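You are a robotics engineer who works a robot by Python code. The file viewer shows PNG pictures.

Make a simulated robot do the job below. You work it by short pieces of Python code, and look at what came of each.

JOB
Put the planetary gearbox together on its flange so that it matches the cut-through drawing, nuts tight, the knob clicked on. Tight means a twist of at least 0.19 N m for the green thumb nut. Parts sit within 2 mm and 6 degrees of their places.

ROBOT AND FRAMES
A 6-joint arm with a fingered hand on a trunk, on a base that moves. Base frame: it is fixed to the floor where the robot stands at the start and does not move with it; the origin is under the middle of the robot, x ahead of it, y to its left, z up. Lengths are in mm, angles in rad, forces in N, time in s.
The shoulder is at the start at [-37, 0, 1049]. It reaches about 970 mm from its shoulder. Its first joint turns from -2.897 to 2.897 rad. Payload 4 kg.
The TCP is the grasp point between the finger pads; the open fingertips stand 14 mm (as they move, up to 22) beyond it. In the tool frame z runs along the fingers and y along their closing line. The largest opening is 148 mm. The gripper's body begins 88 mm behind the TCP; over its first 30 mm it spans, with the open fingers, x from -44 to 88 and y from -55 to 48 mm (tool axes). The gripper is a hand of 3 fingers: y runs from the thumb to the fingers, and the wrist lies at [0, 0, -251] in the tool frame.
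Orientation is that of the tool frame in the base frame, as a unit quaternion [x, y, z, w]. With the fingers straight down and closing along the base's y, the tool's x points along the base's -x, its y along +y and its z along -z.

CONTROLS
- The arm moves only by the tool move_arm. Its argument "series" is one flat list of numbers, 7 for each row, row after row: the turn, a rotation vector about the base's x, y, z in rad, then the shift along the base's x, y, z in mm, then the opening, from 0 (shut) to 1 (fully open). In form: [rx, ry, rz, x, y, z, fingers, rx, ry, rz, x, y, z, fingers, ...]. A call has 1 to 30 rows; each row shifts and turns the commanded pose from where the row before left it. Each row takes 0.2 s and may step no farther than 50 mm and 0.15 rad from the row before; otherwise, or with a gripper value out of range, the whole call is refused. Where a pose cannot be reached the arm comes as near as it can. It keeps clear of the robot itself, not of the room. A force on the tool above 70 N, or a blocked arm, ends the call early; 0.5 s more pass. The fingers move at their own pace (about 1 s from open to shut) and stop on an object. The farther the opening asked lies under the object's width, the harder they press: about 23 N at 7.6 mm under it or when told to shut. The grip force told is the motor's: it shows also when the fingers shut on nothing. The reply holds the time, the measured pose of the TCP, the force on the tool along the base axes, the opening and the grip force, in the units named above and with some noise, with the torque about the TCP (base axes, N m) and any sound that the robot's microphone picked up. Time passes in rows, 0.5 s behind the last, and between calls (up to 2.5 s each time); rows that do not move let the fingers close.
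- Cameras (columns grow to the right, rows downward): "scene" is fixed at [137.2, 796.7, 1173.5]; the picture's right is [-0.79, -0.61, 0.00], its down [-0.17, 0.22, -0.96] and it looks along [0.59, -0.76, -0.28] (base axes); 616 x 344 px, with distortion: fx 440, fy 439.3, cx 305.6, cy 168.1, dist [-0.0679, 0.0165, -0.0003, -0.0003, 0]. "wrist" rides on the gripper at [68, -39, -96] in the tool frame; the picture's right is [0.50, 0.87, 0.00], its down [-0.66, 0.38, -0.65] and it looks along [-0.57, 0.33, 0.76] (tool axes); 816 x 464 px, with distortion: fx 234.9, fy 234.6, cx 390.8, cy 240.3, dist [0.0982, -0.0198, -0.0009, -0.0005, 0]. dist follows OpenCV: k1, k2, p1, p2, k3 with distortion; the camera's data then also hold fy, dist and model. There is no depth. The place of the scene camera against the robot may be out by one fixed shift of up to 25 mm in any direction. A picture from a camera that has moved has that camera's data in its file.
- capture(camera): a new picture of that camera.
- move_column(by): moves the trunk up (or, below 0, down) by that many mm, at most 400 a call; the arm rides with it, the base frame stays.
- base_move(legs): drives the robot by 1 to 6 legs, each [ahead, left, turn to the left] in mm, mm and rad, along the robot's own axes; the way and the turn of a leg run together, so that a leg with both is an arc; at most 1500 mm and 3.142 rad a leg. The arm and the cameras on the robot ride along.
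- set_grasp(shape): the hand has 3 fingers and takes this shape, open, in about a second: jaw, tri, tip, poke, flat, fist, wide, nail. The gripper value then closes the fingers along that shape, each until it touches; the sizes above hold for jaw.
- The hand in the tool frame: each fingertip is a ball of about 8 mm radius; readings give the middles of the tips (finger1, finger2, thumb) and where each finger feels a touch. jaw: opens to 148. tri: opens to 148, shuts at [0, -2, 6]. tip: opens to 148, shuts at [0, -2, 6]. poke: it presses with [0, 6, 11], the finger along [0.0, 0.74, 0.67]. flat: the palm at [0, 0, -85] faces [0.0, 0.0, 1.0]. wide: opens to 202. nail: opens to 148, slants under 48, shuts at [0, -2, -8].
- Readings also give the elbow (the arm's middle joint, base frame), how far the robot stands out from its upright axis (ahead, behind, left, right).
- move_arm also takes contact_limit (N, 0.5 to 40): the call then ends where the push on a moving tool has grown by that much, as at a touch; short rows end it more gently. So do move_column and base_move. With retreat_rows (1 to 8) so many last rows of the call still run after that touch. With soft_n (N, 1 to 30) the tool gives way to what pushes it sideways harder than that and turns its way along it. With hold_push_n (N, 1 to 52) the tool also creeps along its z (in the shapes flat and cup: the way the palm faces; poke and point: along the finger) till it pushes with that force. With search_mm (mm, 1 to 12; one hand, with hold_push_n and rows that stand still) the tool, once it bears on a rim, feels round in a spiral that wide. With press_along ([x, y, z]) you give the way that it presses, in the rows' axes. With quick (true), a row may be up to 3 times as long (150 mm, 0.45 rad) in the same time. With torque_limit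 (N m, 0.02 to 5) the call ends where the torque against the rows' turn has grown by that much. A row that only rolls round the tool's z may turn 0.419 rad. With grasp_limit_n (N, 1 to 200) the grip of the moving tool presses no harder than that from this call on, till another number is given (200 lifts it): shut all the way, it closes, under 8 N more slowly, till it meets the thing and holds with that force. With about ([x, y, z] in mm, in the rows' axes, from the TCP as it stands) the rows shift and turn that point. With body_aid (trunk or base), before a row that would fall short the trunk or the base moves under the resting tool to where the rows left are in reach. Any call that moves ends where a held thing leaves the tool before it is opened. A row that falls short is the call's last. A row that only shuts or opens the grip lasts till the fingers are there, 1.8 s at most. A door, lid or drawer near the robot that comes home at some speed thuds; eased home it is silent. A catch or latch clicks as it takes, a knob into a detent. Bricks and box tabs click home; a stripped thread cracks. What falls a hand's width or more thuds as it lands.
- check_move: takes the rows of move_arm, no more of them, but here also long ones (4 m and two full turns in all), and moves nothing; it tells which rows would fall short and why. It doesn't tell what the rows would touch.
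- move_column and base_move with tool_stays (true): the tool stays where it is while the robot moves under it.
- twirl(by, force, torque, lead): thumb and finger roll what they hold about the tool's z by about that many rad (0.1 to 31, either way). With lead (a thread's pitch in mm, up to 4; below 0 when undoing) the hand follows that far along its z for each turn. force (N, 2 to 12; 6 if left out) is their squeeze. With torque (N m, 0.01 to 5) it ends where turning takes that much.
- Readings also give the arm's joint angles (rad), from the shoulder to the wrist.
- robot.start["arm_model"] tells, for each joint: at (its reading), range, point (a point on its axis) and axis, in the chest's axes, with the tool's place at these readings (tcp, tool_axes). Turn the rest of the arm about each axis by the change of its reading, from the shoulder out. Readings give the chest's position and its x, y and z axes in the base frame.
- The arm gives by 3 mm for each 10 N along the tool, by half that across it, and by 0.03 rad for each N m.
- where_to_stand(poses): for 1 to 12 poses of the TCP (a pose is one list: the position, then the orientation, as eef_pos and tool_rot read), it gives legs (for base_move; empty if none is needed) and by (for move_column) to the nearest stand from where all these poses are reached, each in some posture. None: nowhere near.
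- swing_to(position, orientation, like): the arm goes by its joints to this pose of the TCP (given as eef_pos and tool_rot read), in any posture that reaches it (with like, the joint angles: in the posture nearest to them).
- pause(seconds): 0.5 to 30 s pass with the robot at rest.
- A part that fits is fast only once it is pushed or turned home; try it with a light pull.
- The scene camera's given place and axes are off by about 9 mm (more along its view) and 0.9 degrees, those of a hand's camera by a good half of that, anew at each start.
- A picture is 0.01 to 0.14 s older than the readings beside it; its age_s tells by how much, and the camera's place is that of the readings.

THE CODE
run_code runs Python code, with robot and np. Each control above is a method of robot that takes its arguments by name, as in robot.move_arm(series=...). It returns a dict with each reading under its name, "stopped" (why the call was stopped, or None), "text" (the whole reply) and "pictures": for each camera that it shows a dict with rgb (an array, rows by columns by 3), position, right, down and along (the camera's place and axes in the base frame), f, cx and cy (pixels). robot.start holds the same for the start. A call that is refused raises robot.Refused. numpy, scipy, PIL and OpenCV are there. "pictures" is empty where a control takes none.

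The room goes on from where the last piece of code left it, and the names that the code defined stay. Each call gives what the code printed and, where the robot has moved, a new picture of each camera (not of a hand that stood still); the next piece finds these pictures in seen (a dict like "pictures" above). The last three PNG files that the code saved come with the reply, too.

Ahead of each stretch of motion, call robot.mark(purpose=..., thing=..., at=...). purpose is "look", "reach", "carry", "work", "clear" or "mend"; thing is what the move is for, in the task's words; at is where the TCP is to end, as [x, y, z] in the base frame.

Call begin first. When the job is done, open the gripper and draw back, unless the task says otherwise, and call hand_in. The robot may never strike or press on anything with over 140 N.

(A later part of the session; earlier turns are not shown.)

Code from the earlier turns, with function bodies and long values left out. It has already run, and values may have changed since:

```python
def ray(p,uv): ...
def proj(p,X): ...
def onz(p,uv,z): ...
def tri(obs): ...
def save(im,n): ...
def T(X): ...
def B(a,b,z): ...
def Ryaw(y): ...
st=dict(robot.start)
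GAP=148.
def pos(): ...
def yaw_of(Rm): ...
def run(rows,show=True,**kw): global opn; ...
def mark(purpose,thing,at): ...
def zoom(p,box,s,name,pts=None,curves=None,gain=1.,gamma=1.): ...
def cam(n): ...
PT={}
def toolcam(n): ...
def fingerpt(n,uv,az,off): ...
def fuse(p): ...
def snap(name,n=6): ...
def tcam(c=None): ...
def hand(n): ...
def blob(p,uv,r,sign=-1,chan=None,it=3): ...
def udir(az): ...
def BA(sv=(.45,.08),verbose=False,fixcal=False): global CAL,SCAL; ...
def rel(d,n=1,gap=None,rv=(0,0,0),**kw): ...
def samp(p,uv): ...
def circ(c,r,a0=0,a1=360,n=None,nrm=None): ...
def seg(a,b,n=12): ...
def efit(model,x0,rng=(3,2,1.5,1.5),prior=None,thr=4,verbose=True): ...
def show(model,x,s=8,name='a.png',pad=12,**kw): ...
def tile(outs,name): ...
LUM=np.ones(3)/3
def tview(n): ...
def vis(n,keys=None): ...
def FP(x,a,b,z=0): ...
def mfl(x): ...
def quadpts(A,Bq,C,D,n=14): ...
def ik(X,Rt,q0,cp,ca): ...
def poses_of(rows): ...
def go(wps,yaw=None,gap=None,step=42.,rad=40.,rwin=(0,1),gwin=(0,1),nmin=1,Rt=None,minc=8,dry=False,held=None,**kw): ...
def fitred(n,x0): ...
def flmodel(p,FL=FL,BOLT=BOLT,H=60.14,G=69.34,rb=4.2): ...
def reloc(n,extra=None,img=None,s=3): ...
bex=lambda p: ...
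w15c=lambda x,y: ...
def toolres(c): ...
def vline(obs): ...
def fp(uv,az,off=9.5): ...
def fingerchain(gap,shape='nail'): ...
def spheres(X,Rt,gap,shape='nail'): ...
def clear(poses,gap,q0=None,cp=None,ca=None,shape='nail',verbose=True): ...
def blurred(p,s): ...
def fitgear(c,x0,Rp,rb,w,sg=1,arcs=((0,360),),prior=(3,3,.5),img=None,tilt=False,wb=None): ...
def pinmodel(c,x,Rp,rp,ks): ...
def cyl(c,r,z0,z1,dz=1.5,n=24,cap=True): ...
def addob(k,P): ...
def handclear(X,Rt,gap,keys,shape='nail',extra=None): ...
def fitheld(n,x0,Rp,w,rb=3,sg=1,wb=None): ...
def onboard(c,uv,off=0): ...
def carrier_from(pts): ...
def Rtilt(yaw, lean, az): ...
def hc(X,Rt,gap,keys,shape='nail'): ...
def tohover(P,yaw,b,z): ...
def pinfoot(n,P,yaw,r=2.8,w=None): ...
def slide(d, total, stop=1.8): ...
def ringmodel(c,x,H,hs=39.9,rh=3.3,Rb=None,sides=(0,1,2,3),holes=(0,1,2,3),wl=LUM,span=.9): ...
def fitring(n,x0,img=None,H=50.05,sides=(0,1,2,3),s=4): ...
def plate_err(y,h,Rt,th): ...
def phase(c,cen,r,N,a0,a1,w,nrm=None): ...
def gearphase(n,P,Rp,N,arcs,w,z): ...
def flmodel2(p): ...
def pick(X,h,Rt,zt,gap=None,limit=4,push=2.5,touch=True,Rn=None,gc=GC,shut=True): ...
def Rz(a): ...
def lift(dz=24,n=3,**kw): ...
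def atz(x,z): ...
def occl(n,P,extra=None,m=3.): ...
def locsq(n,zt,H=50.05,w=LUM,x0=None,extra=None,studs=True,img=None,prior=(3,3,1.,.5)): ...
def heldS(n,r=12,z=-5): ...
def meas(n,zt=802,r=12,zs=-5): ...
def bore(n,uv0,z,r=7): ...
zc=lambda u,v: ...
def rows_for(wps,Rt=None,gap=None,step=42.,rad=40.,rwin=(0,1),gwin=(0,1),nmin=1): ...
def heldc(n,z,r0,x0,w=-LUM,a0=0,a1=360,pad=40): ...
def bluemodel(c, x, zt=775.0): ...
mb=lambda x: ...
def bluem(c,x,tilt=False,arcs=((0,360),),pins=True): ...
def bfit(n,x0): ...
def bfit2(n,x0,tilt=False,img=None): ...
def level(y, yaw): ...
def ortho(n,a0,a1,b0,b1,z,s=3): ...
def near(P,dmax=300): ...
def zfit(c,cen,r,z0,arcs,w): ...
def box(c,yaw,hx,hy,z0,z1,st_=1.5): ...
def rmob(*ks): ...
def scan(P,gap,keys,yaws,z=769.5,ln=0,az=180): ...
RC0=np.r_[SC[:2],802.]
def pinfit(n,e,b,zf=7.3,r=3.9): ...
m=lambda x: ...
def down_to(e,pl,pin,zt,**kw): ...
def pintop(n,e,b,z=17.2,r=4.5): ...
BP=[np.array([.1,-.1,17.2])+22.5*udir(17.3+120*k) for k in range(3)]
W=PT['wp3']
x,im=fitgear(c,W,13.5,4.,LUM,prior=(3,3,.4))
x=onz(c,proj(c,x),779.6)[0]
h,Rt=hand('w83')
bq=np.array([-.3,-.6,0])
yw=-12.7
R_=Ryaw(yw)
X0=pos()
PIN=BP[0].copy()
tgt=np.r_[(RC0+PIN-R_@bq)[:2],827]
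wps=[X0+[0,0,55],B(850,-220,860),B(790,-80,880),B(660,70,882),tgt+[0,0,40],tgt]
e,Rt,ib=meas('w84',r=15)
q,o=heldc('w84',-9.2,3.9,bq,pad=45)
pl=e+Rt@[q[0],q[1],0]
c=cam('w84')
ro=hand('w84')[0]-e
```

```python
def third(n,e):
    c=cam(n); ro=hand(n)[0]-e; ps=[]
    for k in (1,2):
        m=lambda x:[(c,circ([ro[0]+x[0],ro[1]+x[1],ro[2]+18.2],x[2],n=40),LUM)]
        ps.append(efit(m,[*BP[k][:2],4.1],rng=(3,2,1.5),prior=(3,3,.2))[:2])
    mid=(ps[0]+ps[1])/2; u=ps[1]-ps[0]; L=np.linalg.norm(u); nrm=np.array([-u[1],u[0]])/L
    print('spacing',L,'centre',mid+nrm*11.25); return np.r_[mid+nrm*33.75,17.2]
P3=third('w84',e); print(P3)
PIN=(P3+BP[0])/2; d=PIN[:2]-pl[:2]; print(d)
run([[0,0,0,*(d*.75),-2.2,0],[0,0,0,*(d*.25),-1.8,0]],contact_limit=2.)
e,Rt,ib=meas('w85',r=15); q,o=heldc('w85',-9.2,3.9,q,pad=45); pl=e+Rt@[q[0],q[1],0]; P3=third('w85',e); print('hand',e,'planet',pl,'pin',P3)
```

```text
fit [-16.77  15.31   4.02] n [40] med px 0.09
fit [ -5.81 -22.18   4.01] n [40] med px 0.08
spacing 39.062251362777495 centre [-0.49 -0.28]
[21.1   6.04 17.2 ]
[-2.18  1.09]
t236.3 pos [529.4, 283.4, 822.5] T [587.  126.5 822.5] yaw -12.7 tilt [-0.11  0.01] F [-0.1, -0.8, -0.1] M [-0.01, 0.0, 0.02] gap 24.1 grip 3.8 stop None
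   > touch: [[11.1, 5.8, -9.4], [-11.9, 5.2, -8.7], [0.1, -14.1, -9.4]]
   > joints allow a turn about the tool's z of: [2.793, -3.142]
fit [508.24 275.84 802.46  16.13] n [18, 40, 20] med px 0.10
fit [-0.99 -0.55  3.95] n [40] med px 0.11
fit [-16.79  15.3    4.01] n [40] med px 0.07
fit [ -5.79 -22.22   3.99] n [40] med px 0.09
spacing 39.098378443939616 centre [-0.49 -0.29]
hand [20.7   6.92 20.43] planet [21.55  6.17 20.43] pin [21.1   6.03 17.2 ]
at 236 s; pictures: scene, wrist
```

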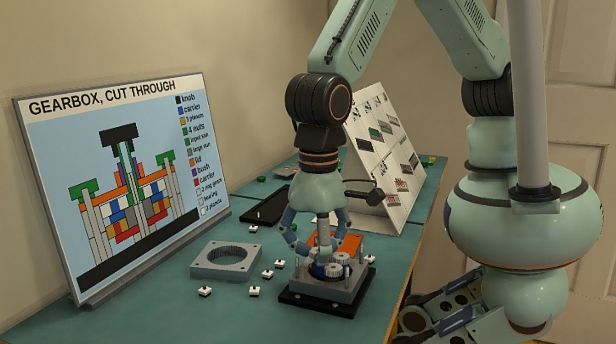

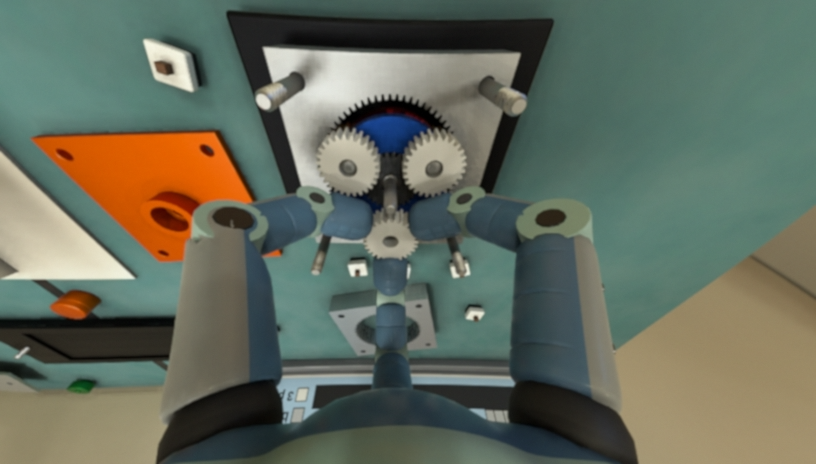

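```python
run([[0,0,0,-.3,0,-1.1,0]]+[[0,0,0,0,0,-1.2,0]]*5,contact_limit=1.8)
e,Rt,ib=meas('w86',r=15); q,o=heldc('w86',-9.2,3.9,q,pad=45); pl=e+Rt@[q[0],q[1],0]; P3=third('w86',e); print('hand',e,'planet',pl,'pin',P3,st['fingertips'])
tile([ib,o],'a.png');
```

```text
t237.9 pos [527.9, 282.2, 815.3] T [585.2 125.8 815.3] yaw -12.9 tilt [-0.24 -0.09] F [0.8, -1.4, 0.1] M [0.01, 0.01, 0.03] gap 21.9 grip 2.8 stop None
   > touch: [[11.7, 5.2, -7.5], [-11.7, 5.2, -5.6], [0.0, -13.3, -8.6]]
   > joints allow a turn about the tool's z of: [2.793, -3.142]
fit [508.57 274.47 802.18  16.03] n [8, 18, 40, 18] med px 0.10
fit [-0.72 -0.59  4.  ] n [40] med px 0.02
fit [-17.17  15.06   4.03] n [40] med px 0.00
fit [ -6.3  -22.41   4.01] n [40] med px 0.08
spacing 39.009247094199885 centre [-0.93 -0.54]
hand [20.46  6.71 13.46] planet [21.03  5.97 13.46] pin [20.68  5.72 17.2 ] [[15.8, 8.0, -8.6], [-15.9, 9.3, -8.8], [0.3, -19.2, -9.9]]
at 238 s; pictures: scene, wrist, a.png
```

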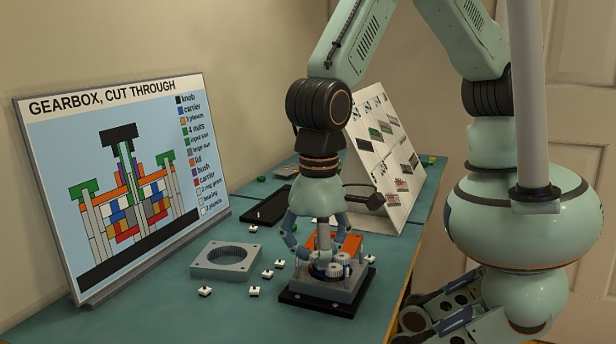

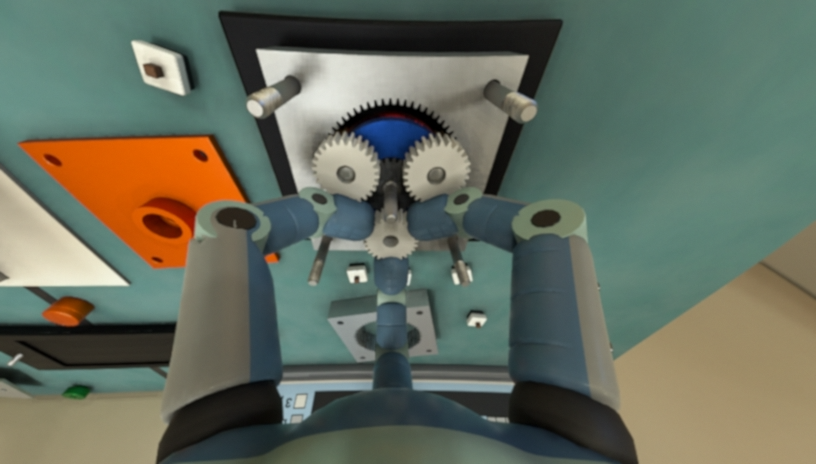

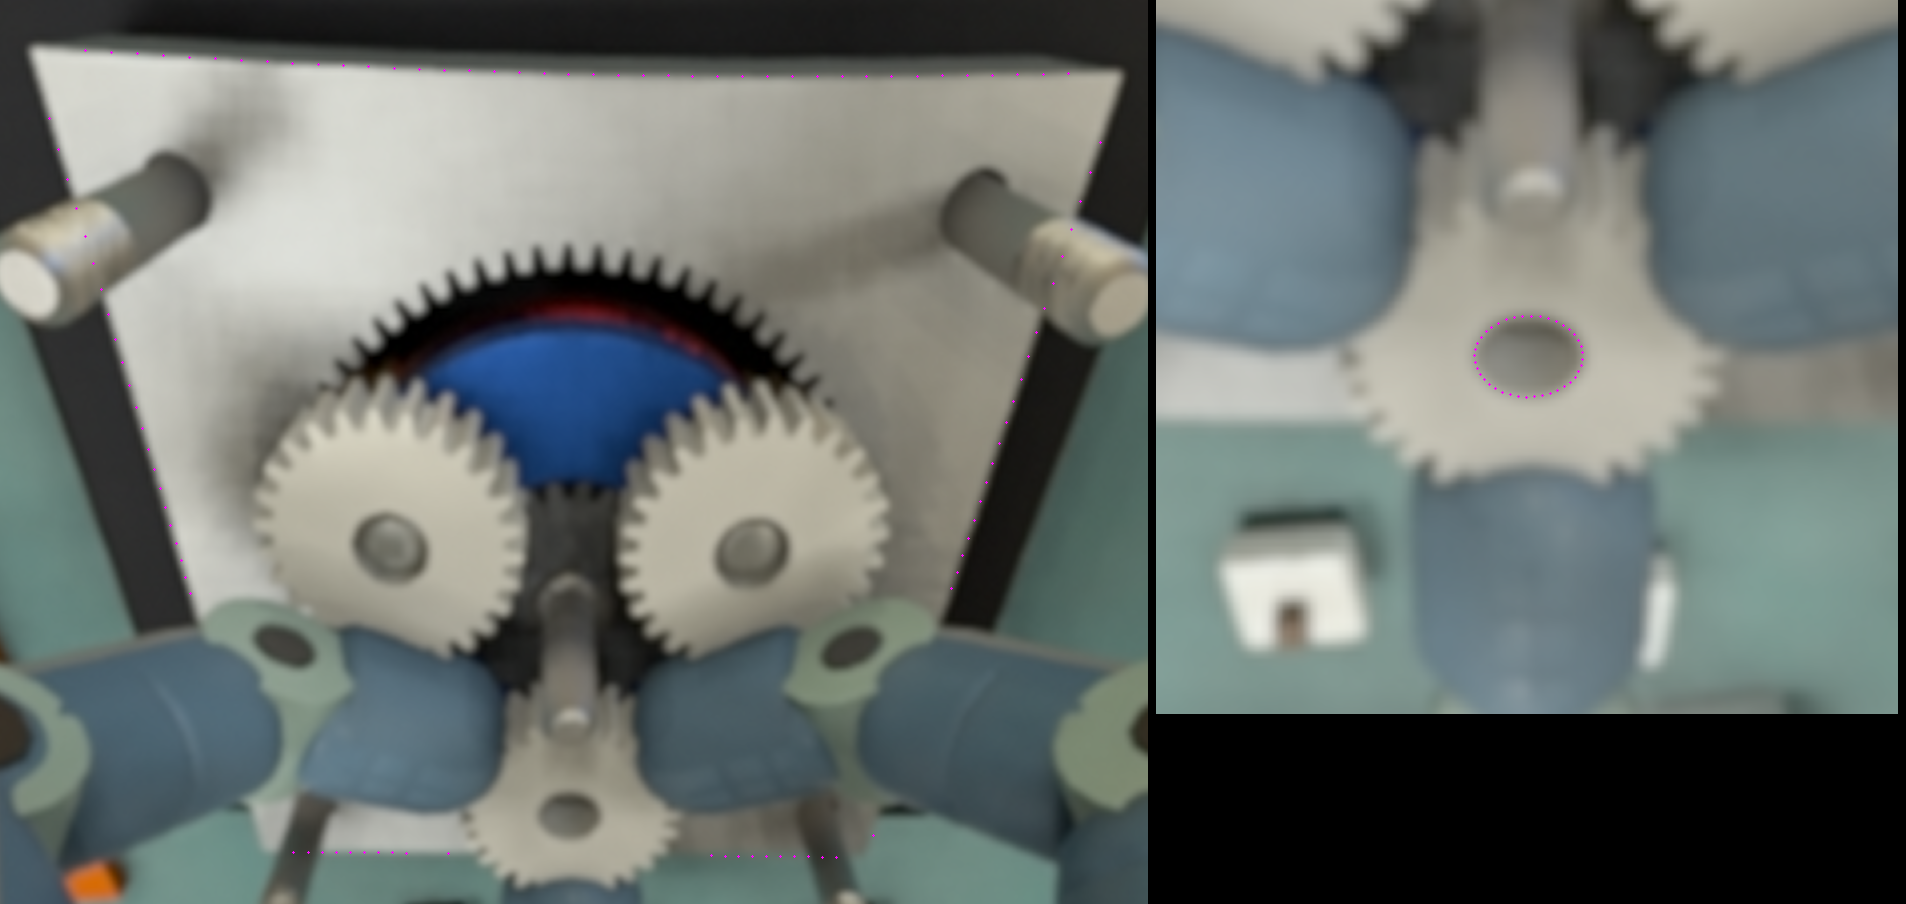

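```python
mark('clear','white planet gear',pos()+[.8,.2,5])
run([[0,0,0,.8,.2,.6,0],[0,0,0,0,0,.6,31/GAP],[0,0,0,0,0,3.5,31/GAP]])
e,Rt,ib=meas('w87',r=15); c=cam('w87'); h,Rt=hand('w87'); ro=h-e; P3=third('w87',e); print(P3)
zoom(c,(300,120,480,280),7,'a.png',gamma=.8,pts=proj(c,[ro+P3]));
```

```text
t239.5 pos [529.7, 281.7, 821.6] T [586.8 124.8 821.6] yaw -12.9 tilt [-0.11  0.01] F [-0.6, -0.6, -0.6] M [0.03, -0.01, 0.02] gap 30.2 grip 0.0 stop None
   > joints allow a turn about the tool's z of: [2.793, -3.142]
fit [509.5  275.19 802.09  16.06] n [17, 40, 19] med px 0.10
fit [-17.2   14.96   4.02] n [40] med px 0.08
fit [ -6.29 -22.43   4.  ] n [40] med px 0.02
spacing 38.948844688583236 centre [-0.95 -0.58]
[20.65  5.72 17.2 ]
at 240 s; pictures: scene, wrist, a.png
```

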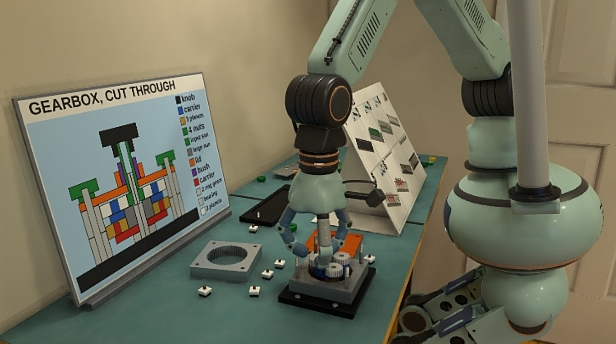

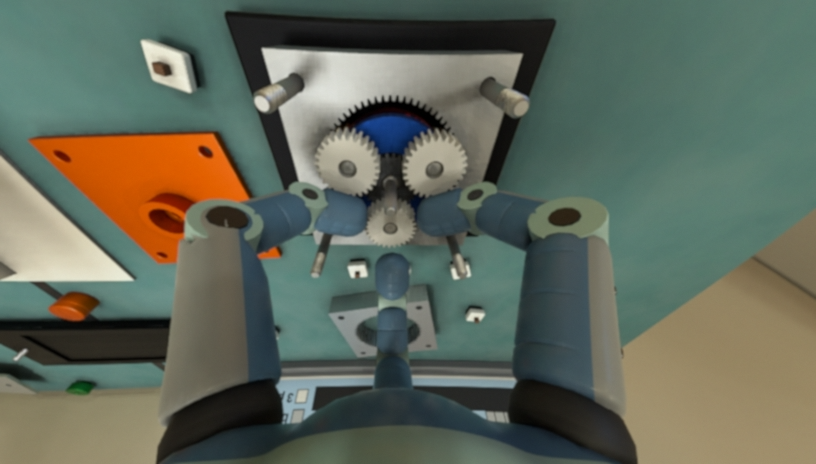

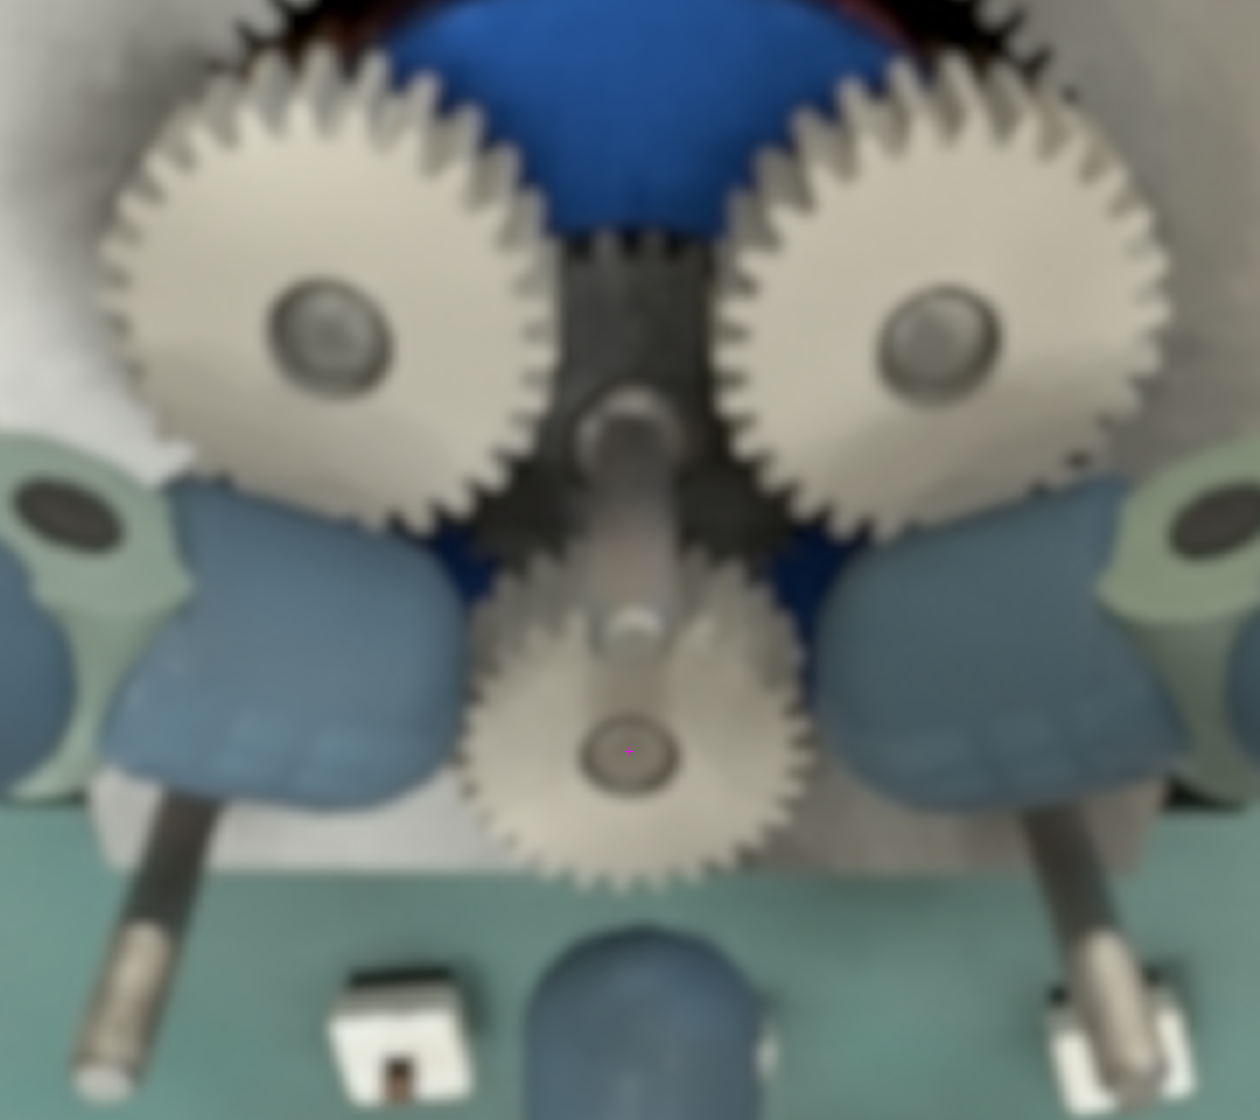

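```python
print(e)
mark('work','blue carrier',pos()+[1.4,.3,-5])
d=np.array([20.7,6.3])-e[:2]
run([[0,0,0,*d,-3.5,31/GAP],[0,0,0,0,0,14.3-e[2]+3.5,31/GAP],[0,0,0,0,0,0,0]],grasp_limit_n=2.5)
e,Rt,ib=meas('w88',r=15); P3=third('w88',e); print(e,P3)
zoom(cam('w88'),(300,120,480,280),6,'a.png',gamma=.8);
```

```text
[20.58  6.75 18.83]
t241.0 pos [530.6, 282.0, 817.7] T [587.8 124.8 817.7] yaw -12.9 tilt [-0.11  0.01] F [0.2, 0.6, 0.9] M [0.0, 0.02, -0.04] gap 21.6 grip 2.3 stop None
   > touch: [[11.4, 5.6, -4.4], [-12.7, 5.3, -4.1], [-0.9, -12.8, -4.3]]
   > joints allow a turn about the tool's z of: [2.793, -3.142]
fit [510.59 274.96 802.6   16.08] n [18, 40, 20] med px 0.10
fit [-17.36  15.11   4.04] n [40] med px 0.08
fit [ -5.91 -22.14   3.99] n [40] med px 0.10
spacing 38.96915470398841 centre [-0.89 -0.21]
[20.49  6.95 14.85] [20.62  6.4  17.2 ]
at 241 s; pictures: scene, wrist, a.png
```

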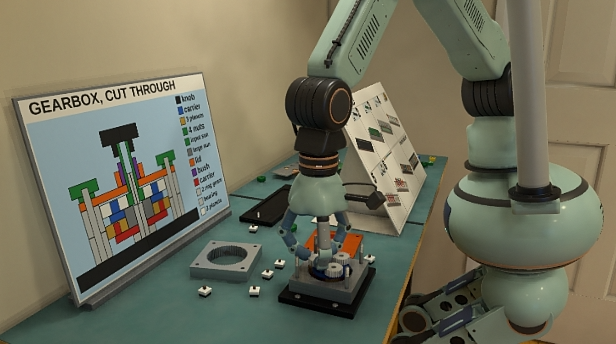

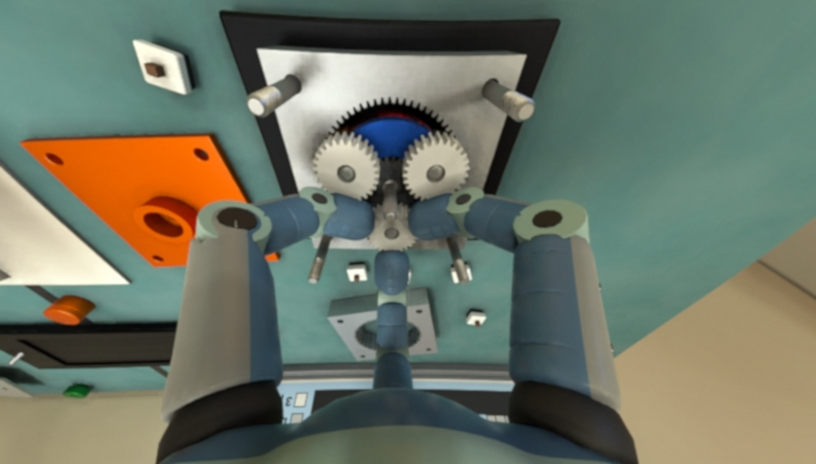

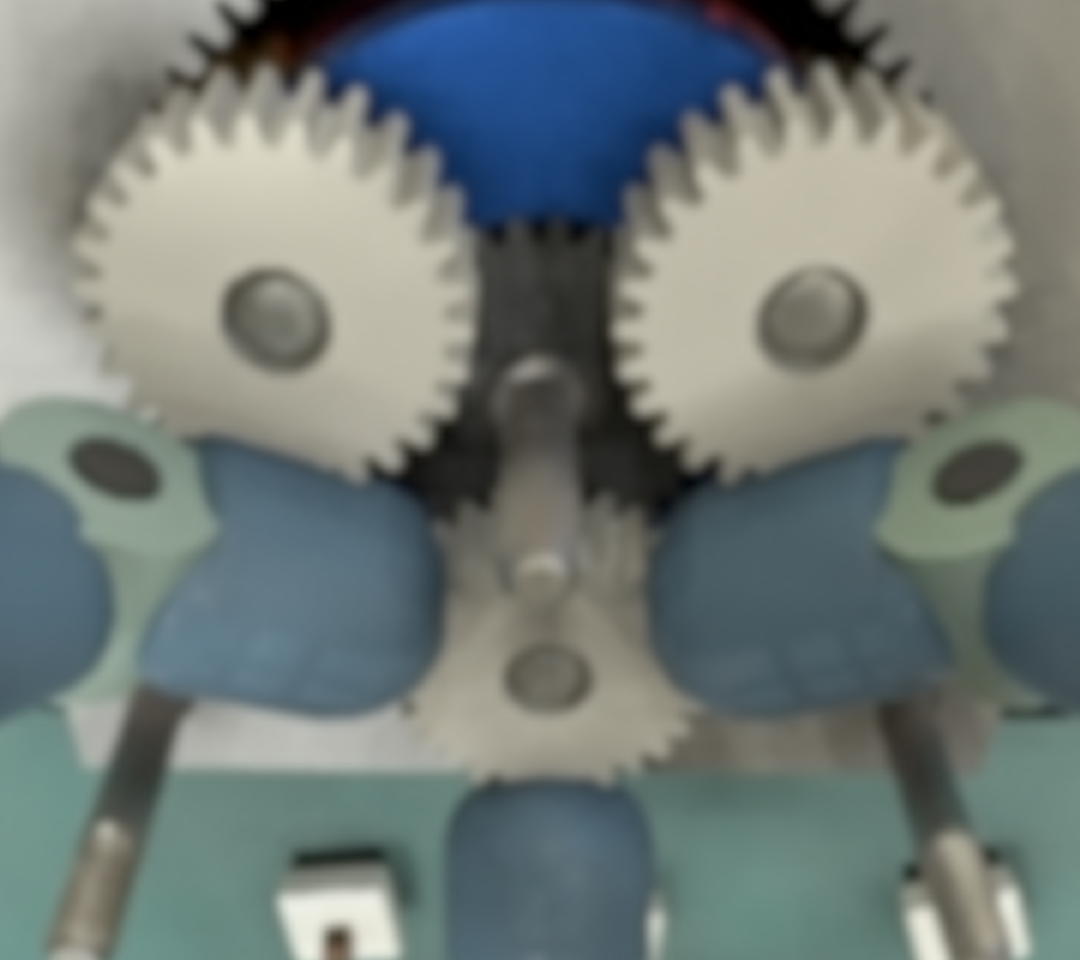

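```python
run([[0,0,0,1.5,.15,0,0]])
e,Rt,ib=meas('w89',r=15); P3=third('w89',e); print(e,P3)
```

```text
t241.5 pos [531.9, 280.9, 816.7] T [588.7 123.4 816.7] yaw -12.9 tilt [-0.11  0.01] F [-0.6, 0.0, 3.1] M [0.02, 0.04, 0.0] gap 21.6 grip 2.7 stop None
   > touch: [[10.8, 5.8, -2.3], [-11.6, 6.0, -2.1], [0.1, -13.3, -3.0]]
   > joints allow a turn about the tool's z of: [2.793, -3.142]
fit [509.48 274.14 801.99  16.1 ] n [19, 40, 21] med px 0.10
fit [-16.17  15.43   4.02] n [40] med px 0.09
fit [ -4.68 -21.98   4.  ] n [40] med px 0.01
spacing 39.14500320040172 centre [0.33 0.03]
[22.3   7.13 14.95] [21.84  6.64 17.2 ]
at 242 s; pictures: scene, wrist
```

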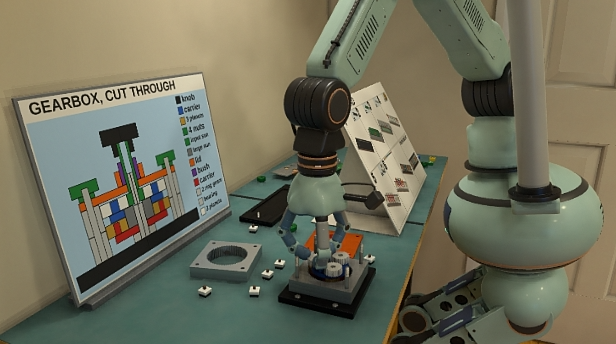

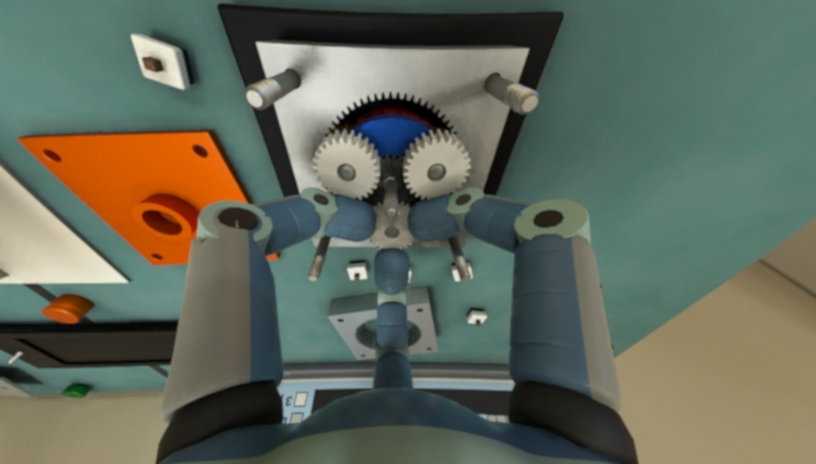

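```python
mark('clear','blue carrier',pos()+[0,0,4])
run([[0,0,0,0,0,.3,31/GAP],[0,0,0,0,0,3.5,31/GAP]])
e,Rt,ib=meas('w90',r=15); P3=third('w90',e); print(e,P3)
addob('blue',np.vstack([cyl(RC0,30,804,810)]+[cyl(RC0+BP[k],13.,810,820.2) for k in range(3)]))
rmob('sunI'); scan(PT['sunI'],24,['fin','card','tray'],range(-134,47,15),z=802)
print(near(PT['sunI']))
```

```text
t242.9 pos [531.7, 281.8, 819.8] T [588.8 124.3 819.8] yaw -12.9 tilt [-0.11  0.01] F [0.1, -0.4, -0.8] M [0.01, 0.02, 0.01] gap 30.3 grip 0.1 stop None
   > joints allow a turn about the tool's z of: [2.793, -3.142]
fit [508.71 275.02 802.45  16.08] n [18, 40, 19] med px 0.10
fit [-16.71  15.09   4.02] n [40] med px 0.09
fit [ -5.43 -22.03   4.  ] n [40] med px 0.09
spacing 38.797033911299216 centre [-0.3 -0.2]
[22.82  6.92 17.33] [21.23  6.34 17.2 ]
-134 26.8 {}
-119 30.3 {}
-104 28.6 {}
-89 21.7 {}
-74 17.4 {}
-59 22.9 {}
-44 22.7 {}
-29 13.5 {}
-14 3.2 {'fin': 3.2}
1 17.2 {}
16 28.6 {}
31 21.7 {}
46 17.4 {}
[]
at 243 s; pictures: scene, wrist
```

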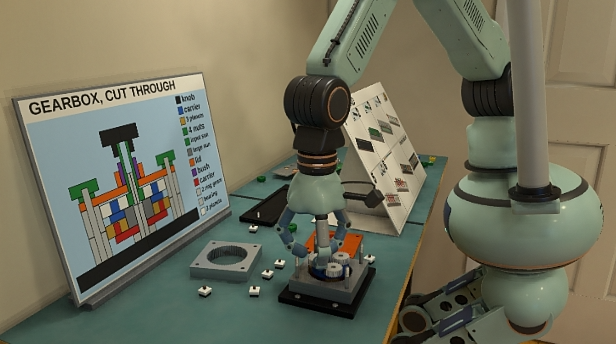

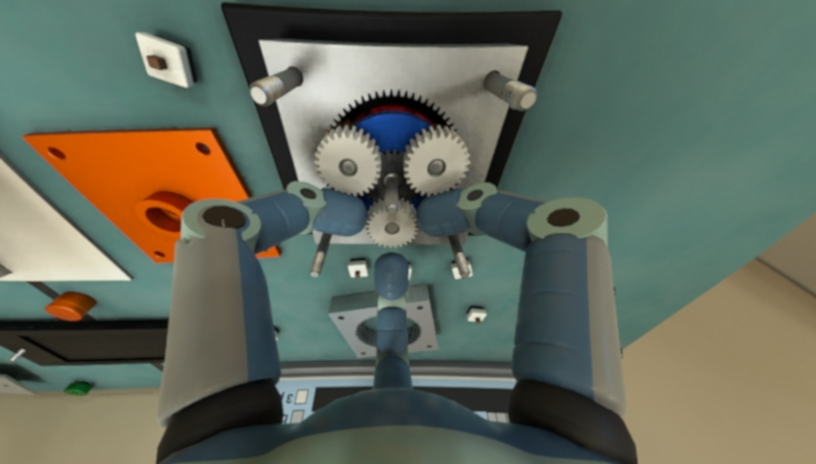

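```python
X0=pos(); W=PT['sunI']; tgt=np.r_[W[:2],832]
mark('reach','green input sun',np.r_[W[:2],802])
wps=[X0+[0,0,55],B(690,40,880),B(790,-90,880),B(790,-250,872),tgt+[0,0,30],tgt]
go(wps,yaw=22,gap=25,rwin=(.12,.8),gwin=(.2,.8),minc=1)
p=snap('w91'); c=cam('w91'); h,Rt=hand('w91')
cv=[proj(c,circ([W[0],W[1],z],r_)[0]) for z,r_ in ((820,6),(779.3,10),(769.3,10))]
zoom(c,(340,140,450,260),8,'a.png',gamma=.8,curves=cv);
```

```text
ik err 0.0 q [-0.05  0.29  0.    2.16 -0.02  0.51 -1.6 ] {'card': (28.8, 'cam', 7), 'fin': (38.3, 'finger', 16), 'studs': (21.6, 'finger', 0), 'shaft': (11.7, 'finger', 0), 'ring': (30.8, 'finger', 0), 'blue': (14.3, 'finger', 0)}
t246.7 pos [806.3, -97.8, 831.3] T [ 748.1 -316.3  831.3] yaw 22.3 tilt [0.07 0.25] F [0.1, 0.2, -0.8] M [-0.01, -0.01, 0.04] gap 24.8 grip 0.0 stop None
   > joints allow a turn about the tool's z of: [4.538, -1.396]
at 247 s; pictures: scene, wrist, a.png
```

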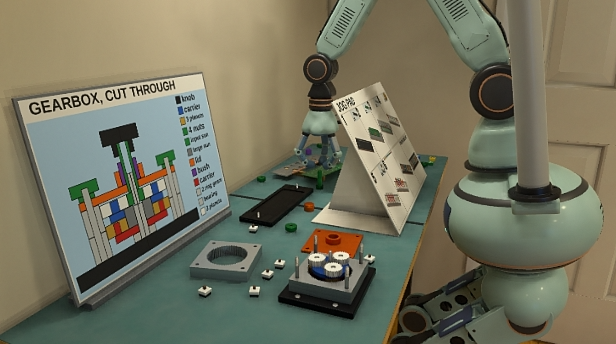

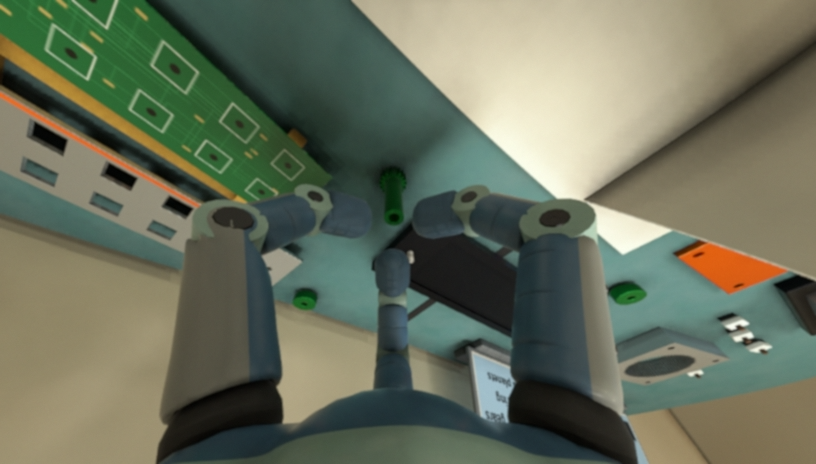

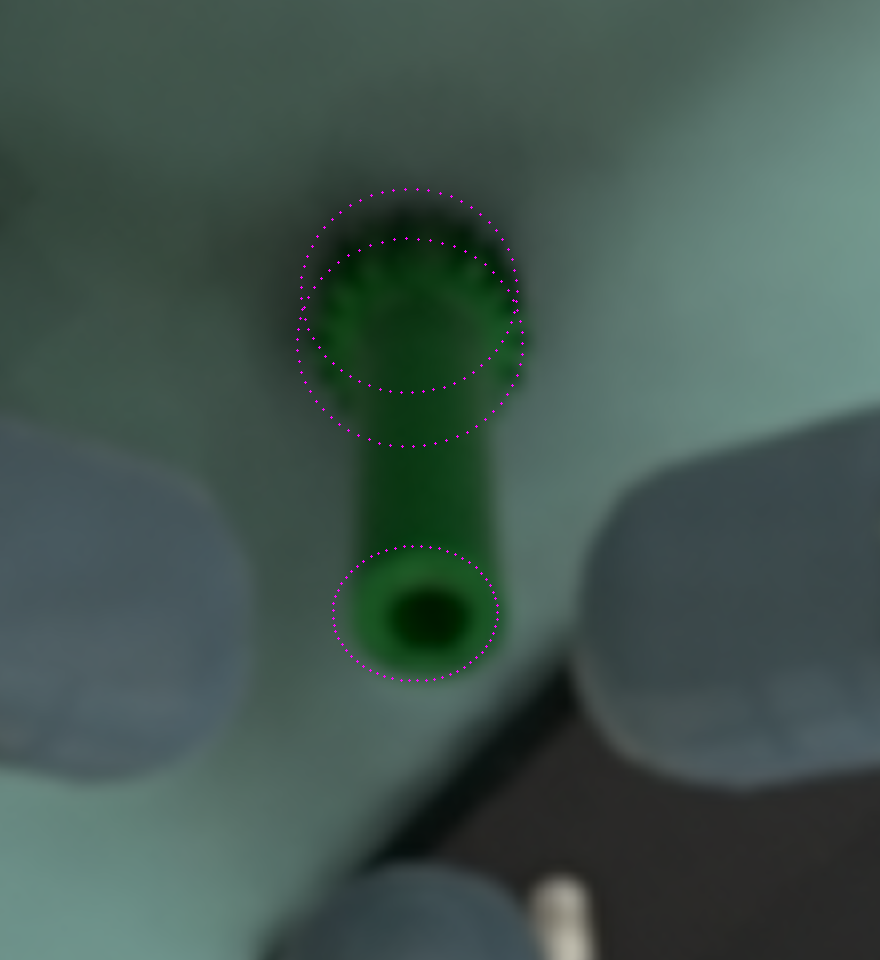

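```python
uv=blob(c,(340+430/8,140+618/8),6.5,sign=-1,chan=(0,1,0)); print(uv,[T(onz(c,uv,z))[0] for z in (818,820,822)])
a=yaw_of(Rt)+210
m=lambda x:[(c,circ([x[0],x[1],779.4],x[2],a-110,a+110,n=40),np.array([.6,-.2,.6]))]
m2=lambda x:[(c,circ([x[0],x[1],769.4],x[2],a-70,a+70,n=40),LUM)]
xb_=efit(m2,[*W[:2],9.5],rng=(4,2,1.5),prior=(3,3,.1),thr=2); print(T([*xb_[:2],769]))
m3=lambda x:[(c,circ([x[0],x[1],820],x[2],a+80,a+280,n=40),np.array([.6,-.2,.6]))]
xt_=efit(m3,[*onz(c,uv,820)[0][:2],5.7],rng=(3,2,1.5),thr=2); print(T([*xt_[:2],820]))
m4=lambda x:[(c,circ([x[0],x[1],820],x[2],n=40),np.array([0,1,0]))]
xi_=efit(m4,[*onz(c,uv,820)[0][:2],3],rng=(3,2,1.5),thr=2)
cv=[proj(c,circ([xt_[0],xt_[1],z],r_)[0]) for z,r_ in ((820,xt_[2]),(779.3,xt_[2]),(779.3,10),(769.3,10))]
zoom(c,(365,155,425,235),12,'a.png',gamma=.55,gain=1.5,curves=cv);
```

```text
(np.float64(393.74306126539534), np.float64(217.26939421786363)) [array([ 749., -315.,  818.]), array([ 747.8, -315.9,  820. ]), array([ 746.7, -316.7,  822. ])]
fit [806.72 -97.21   9.52] n [40] med px 0.12
[ 748.7 -315.8  769. ]
fit [805.96 -97.63   5.65] n [40] med px 0.01
[ 747.8 -316.   820. ]
fit [806.02 -97.49   2.89] n [40] med px 0.09
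at 247 s; pictures: a.png
```

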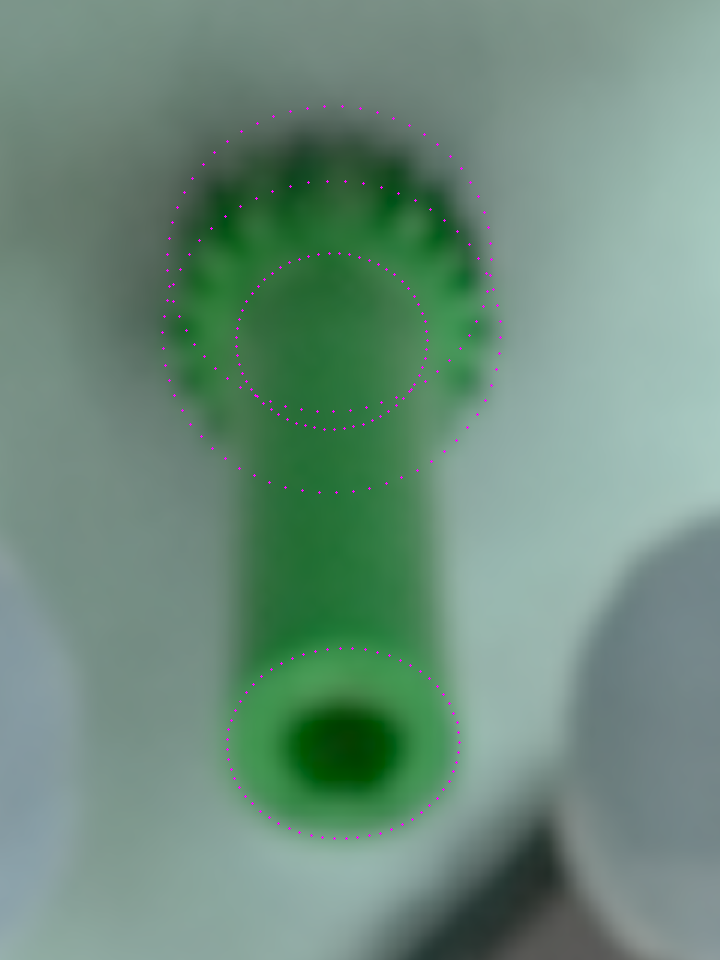

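```python
XI=np.array([806.6,-97.15,819.]); uv91=uv
r=pick(XI,h,Rt,801.,gap=22,touch=False,shut=False)
p=snap('w92'); c=cam('w92'); h,Rt=hand('w92'); t=tview('w92')
uv=blob(c,proj(c,XI)[0],8,sign=-1,chan=(0,1,0)); print(tri([(cam('w91'),uv91),(c,uv)]))
m2=lambda x:[(c,circ([x[0],x[1],769.4],9.5,a-70,a+70,n=40),LUM)]
xb_=efit(m2,XI[:2],rng=(4,2,1.5),thr=2)
for z in (818,819,820): print(z,Rt.T@(onz(c,uv,z)[0]-h))
print('foot',Rt.T@(np.r_[xb_,769.4]-h))
zoom(c,(355,170,430,275),9,'a.png',gamma=.6,gain=1.3);
```

```text
correct [-0.5   1.84] down -30.64523459521979 turn [0. 0. 0.]
t248.6 pos [805.2, -95.1, 800.3] T [ 747.8 -313.4  800.3] yaw 22.3 tilt [0.09 0.13] F [0.1, 0.4, 0.1] M [0.02, 0.01, 0.01] gap 21.9 grip 0.0 stop None
   > joints allow a turn about the tool's z of: [4.538, -1.396]
(array([806.75, -96.26, 817.96]), [array([0.1, 0. ]), array([-0.1, -0. ])])
fit [806.28 -97.2 ] n [40] med px 0.20
818 [ -1.24  -0.67 -17.56]
819 [ -0.4   -1.15 -18.56]
820 [  0.44  -1.63 -19.57]
foot [-0.43 -1.52 31.03]
at 249 s; pictures: scene, wrist, a.png
```

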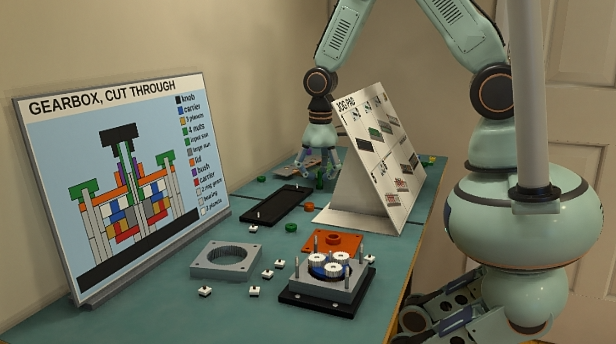

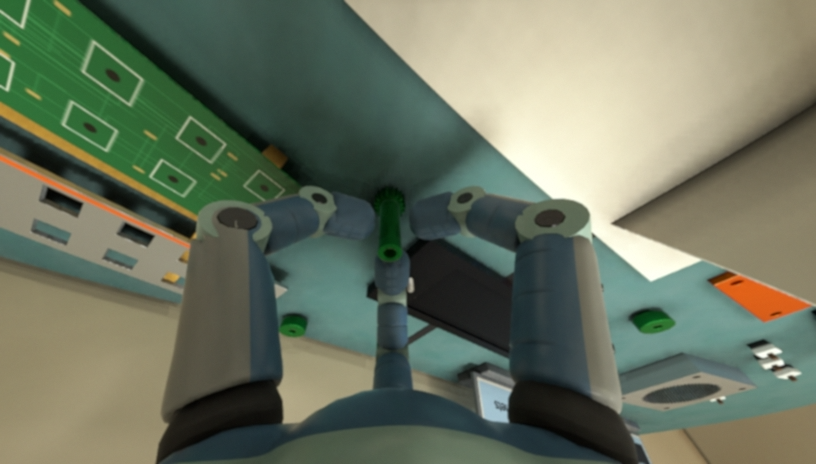

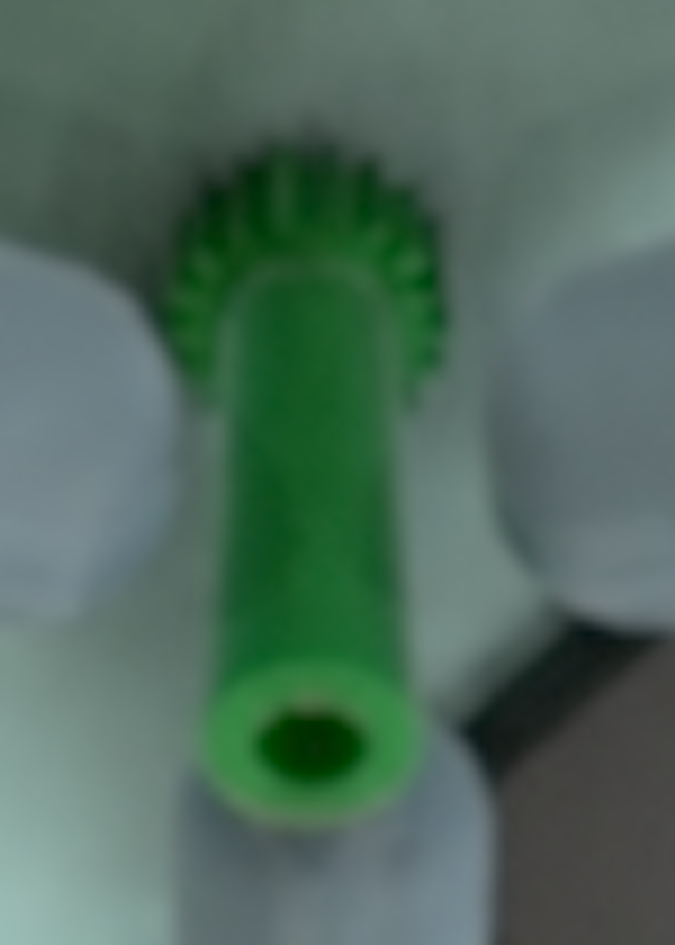

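```python
run([[0,0,0,0,0,0,0]]*2,grasp_limit_n=5)
print(st['fingertips'])
def sunpose(n,ztop=-18.56,L=49.6,img=None,x0=(-.4,-1.2,-.4,-1.4)):
    t=tview(n); NG=np.array([.6,-.2,.6])
    uv=blob(t,proj(t,[x0[0],x0[1],ztop])[0],8,sign=-1,chan=(0,1,0)); d_=ray(t,uv)[0]; top=t['position']+d_*(ztop-t['position'][2])/d_[2]
    m2=lambda x:[(blurred(t,.8),circ([x[0],x[1],ztop+L],9.4,-30-70,-30+70,n=40),None)]
    b=efit(m2,x0[2:],rng=(4,2,1.5),thr=2); bot=np.r_[b,ztop+L]
    ax=(bot-top)/L; cv=[proj(t,circ(top+ax*z,r_)[0]) for z,r_ in ((0,5.6),(L-10,5.6),(L-10,9.6),(L,9.6))]
    print('top',top,'bot',bot,'tilt deg',np.degrees(ax[:2]))
    return top,bot,zoom(t,(355,170,430,275),9,img,gamma=.6,gain=1.3,curves=cv)
p=snap('w93'); t0,b0,o0=sunpose('w92'); top,bot,o=sunpose('w93'); tile([o0,o],'a.png');
```

```text
t249.8 pos [805.3, -95.2, 800.3] T [ 747.9 -313.5  800.3] yaw 22.3 tilt [0.07 0.25] F [0.1, -0.1, 1.0] M [-0.01, 0.01, -0.02] gap 8.9 grip 4.5 stop None
   > mean force: [0.25, -0.26, 0.25]
   > touch: [[4.6, 2.1, -8.1], [-4.7, 1.8, -7.2], [0.7, -6.3, -8.3]]
   > joints allow a turn about the tool's z of: [4.538, -1.396]
[[9.6, 6.3, -7.2], [-10.2, 5.0, -8.0], [-0.6, -12.2, -8.2]]
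fit [-0.29 -1.6 ] n [40] med px 0.18
top [ -0.4   -1.15 -18.56] bot [-0.29 -1.6  31.04] tilt deg [ 0.13 -0.53]
fit [ 0.33 -1.25] n [40] med px 0.17
top [ -0.18  -0.52 -18.56] bot [ 0.33 -1.25 31.04] tilt deg [ 0.59 -0.84]
at 250 s; pictures: scene, wrist, a.png
```

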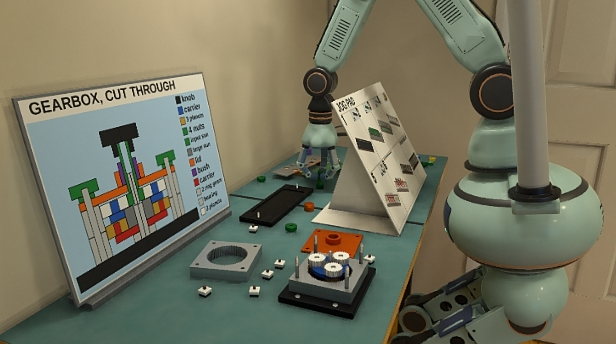

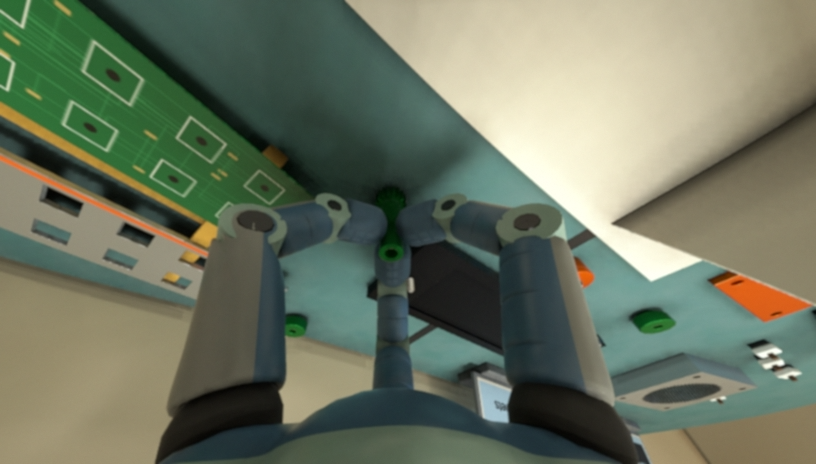

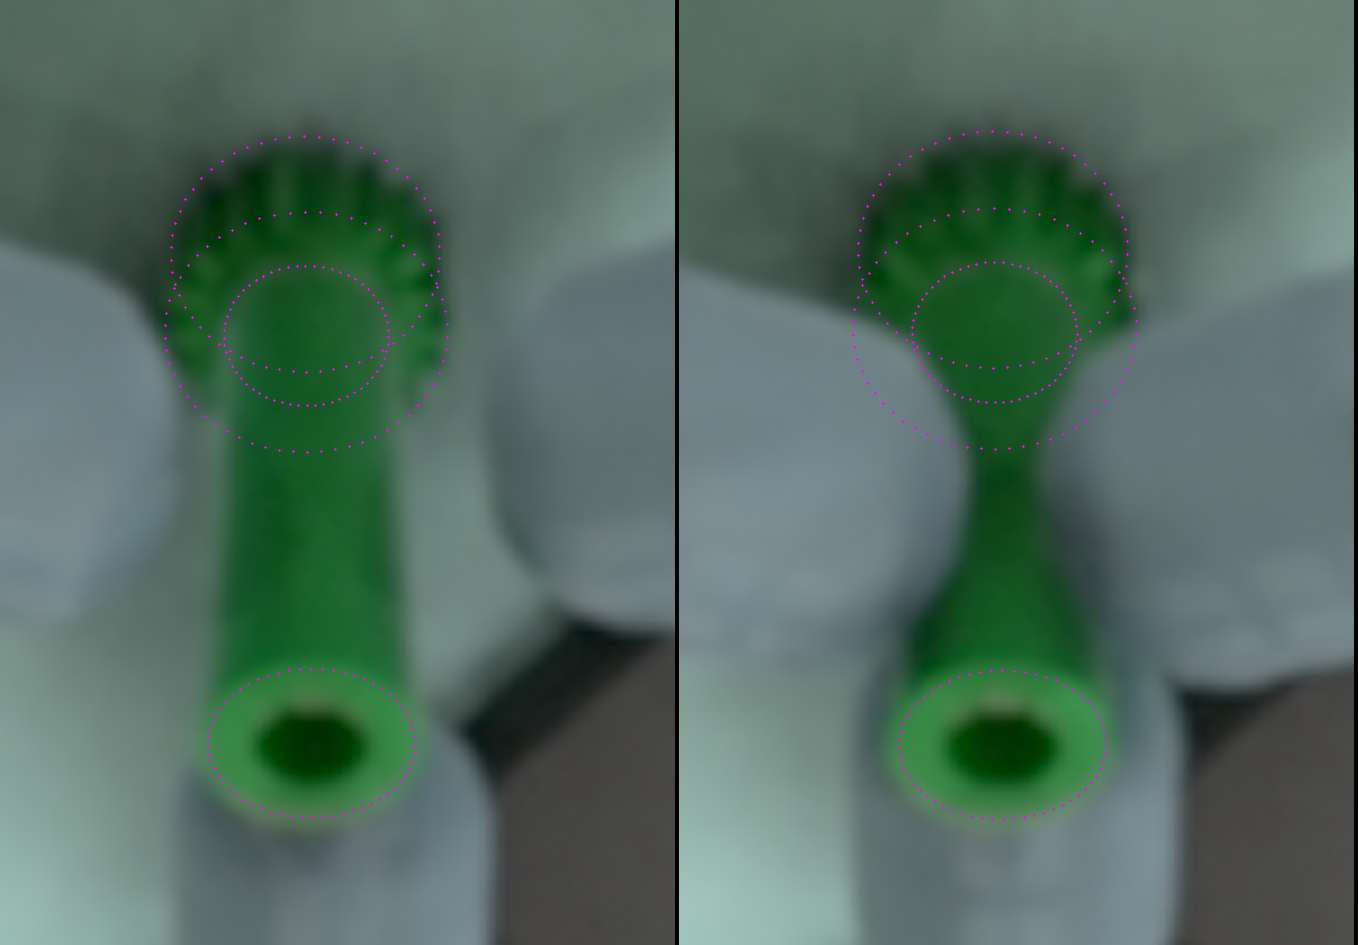

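```python
SO=np.array([.4,-.3,0]); yw=29; R_=Ryaw(yw); X0=pos(); tgt=np.r_[(RC0+SO-R_@bot)[:2],873]
mark('carry','green input sun',np.r_[tgt[:2],841.5])
wps=[X0+[0,0,65],B(790,-250,890),B(790,-80,905),B(660,70,908),tgt+[0,0,28],tgt]
go(wps,yaw=yw,rwin=(.15,.85),held=10,minc=4)
def meas2(n,zt=802,extra=None,**kw):
    p=snap(n); h,Rt=hand(n); ex=None if extra is None else np.array([[*(h+Rt@[0,0,z]),r_] for z,r_ in extra])
    xb,ib=locsq(n,zt,extra=ex,studs=False,prior=(3,3,3,.5),**kw); return h-xb[:3],Rt,ib
e,Rt,ib=meas2('w94',extra=[(0,7),(12,7),(26,11)]); top,bot,o=sunpose('w94',x0=(*top[:2],*bot[:2])); print('hand',e,'bottom',e+Rt@bot)
tile([ib,o],'a.png');
```

```text
ik err 0.0 q [-1.15  0.52  0.    1.75 -0.23  0.81 -0.49] {'card': (19.2, 'cam', 9), 'fin': (35.7, 'finger', 0), 'studs': (44.3, 'finger', 17), 'tray': (38.1, 'finger', 0), 'shaft': (37.2, 'finger', 17)}
t253.8 pos [509.2, 274.2, 873.0] T [565.1 123.2 873. ] yaw 28.9 tilt [-0.11 -0.03] F [0.7, -0.2, 0.4] M [0.03, -0.01, -0.03] gap 8.5 grip 5.4 stop None
   > touch: [[4.9, 0.9, -8.6], [-5.7, 2.1, -8.4], [0.1, -6.7, -7.9]]
   > joints allow a turn about the tool's z of: [3.491, -2.443]
fit [508.88 274.89 801.98  16.13] n [7, 6, 40, 40] med px 0.10
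fit [-0.29 -0.07] n [23] med px 0.13
top [ -0.32  -0.78 -18.56] bot [-0.29 -0.07 31.04] tilt deg [0.04 0.81]
hand [ 1.01 -0.02 70.82] bottom [ 1.25  0.06 39.78]
at 254 s; pictures: scene, wrist, a.png
```

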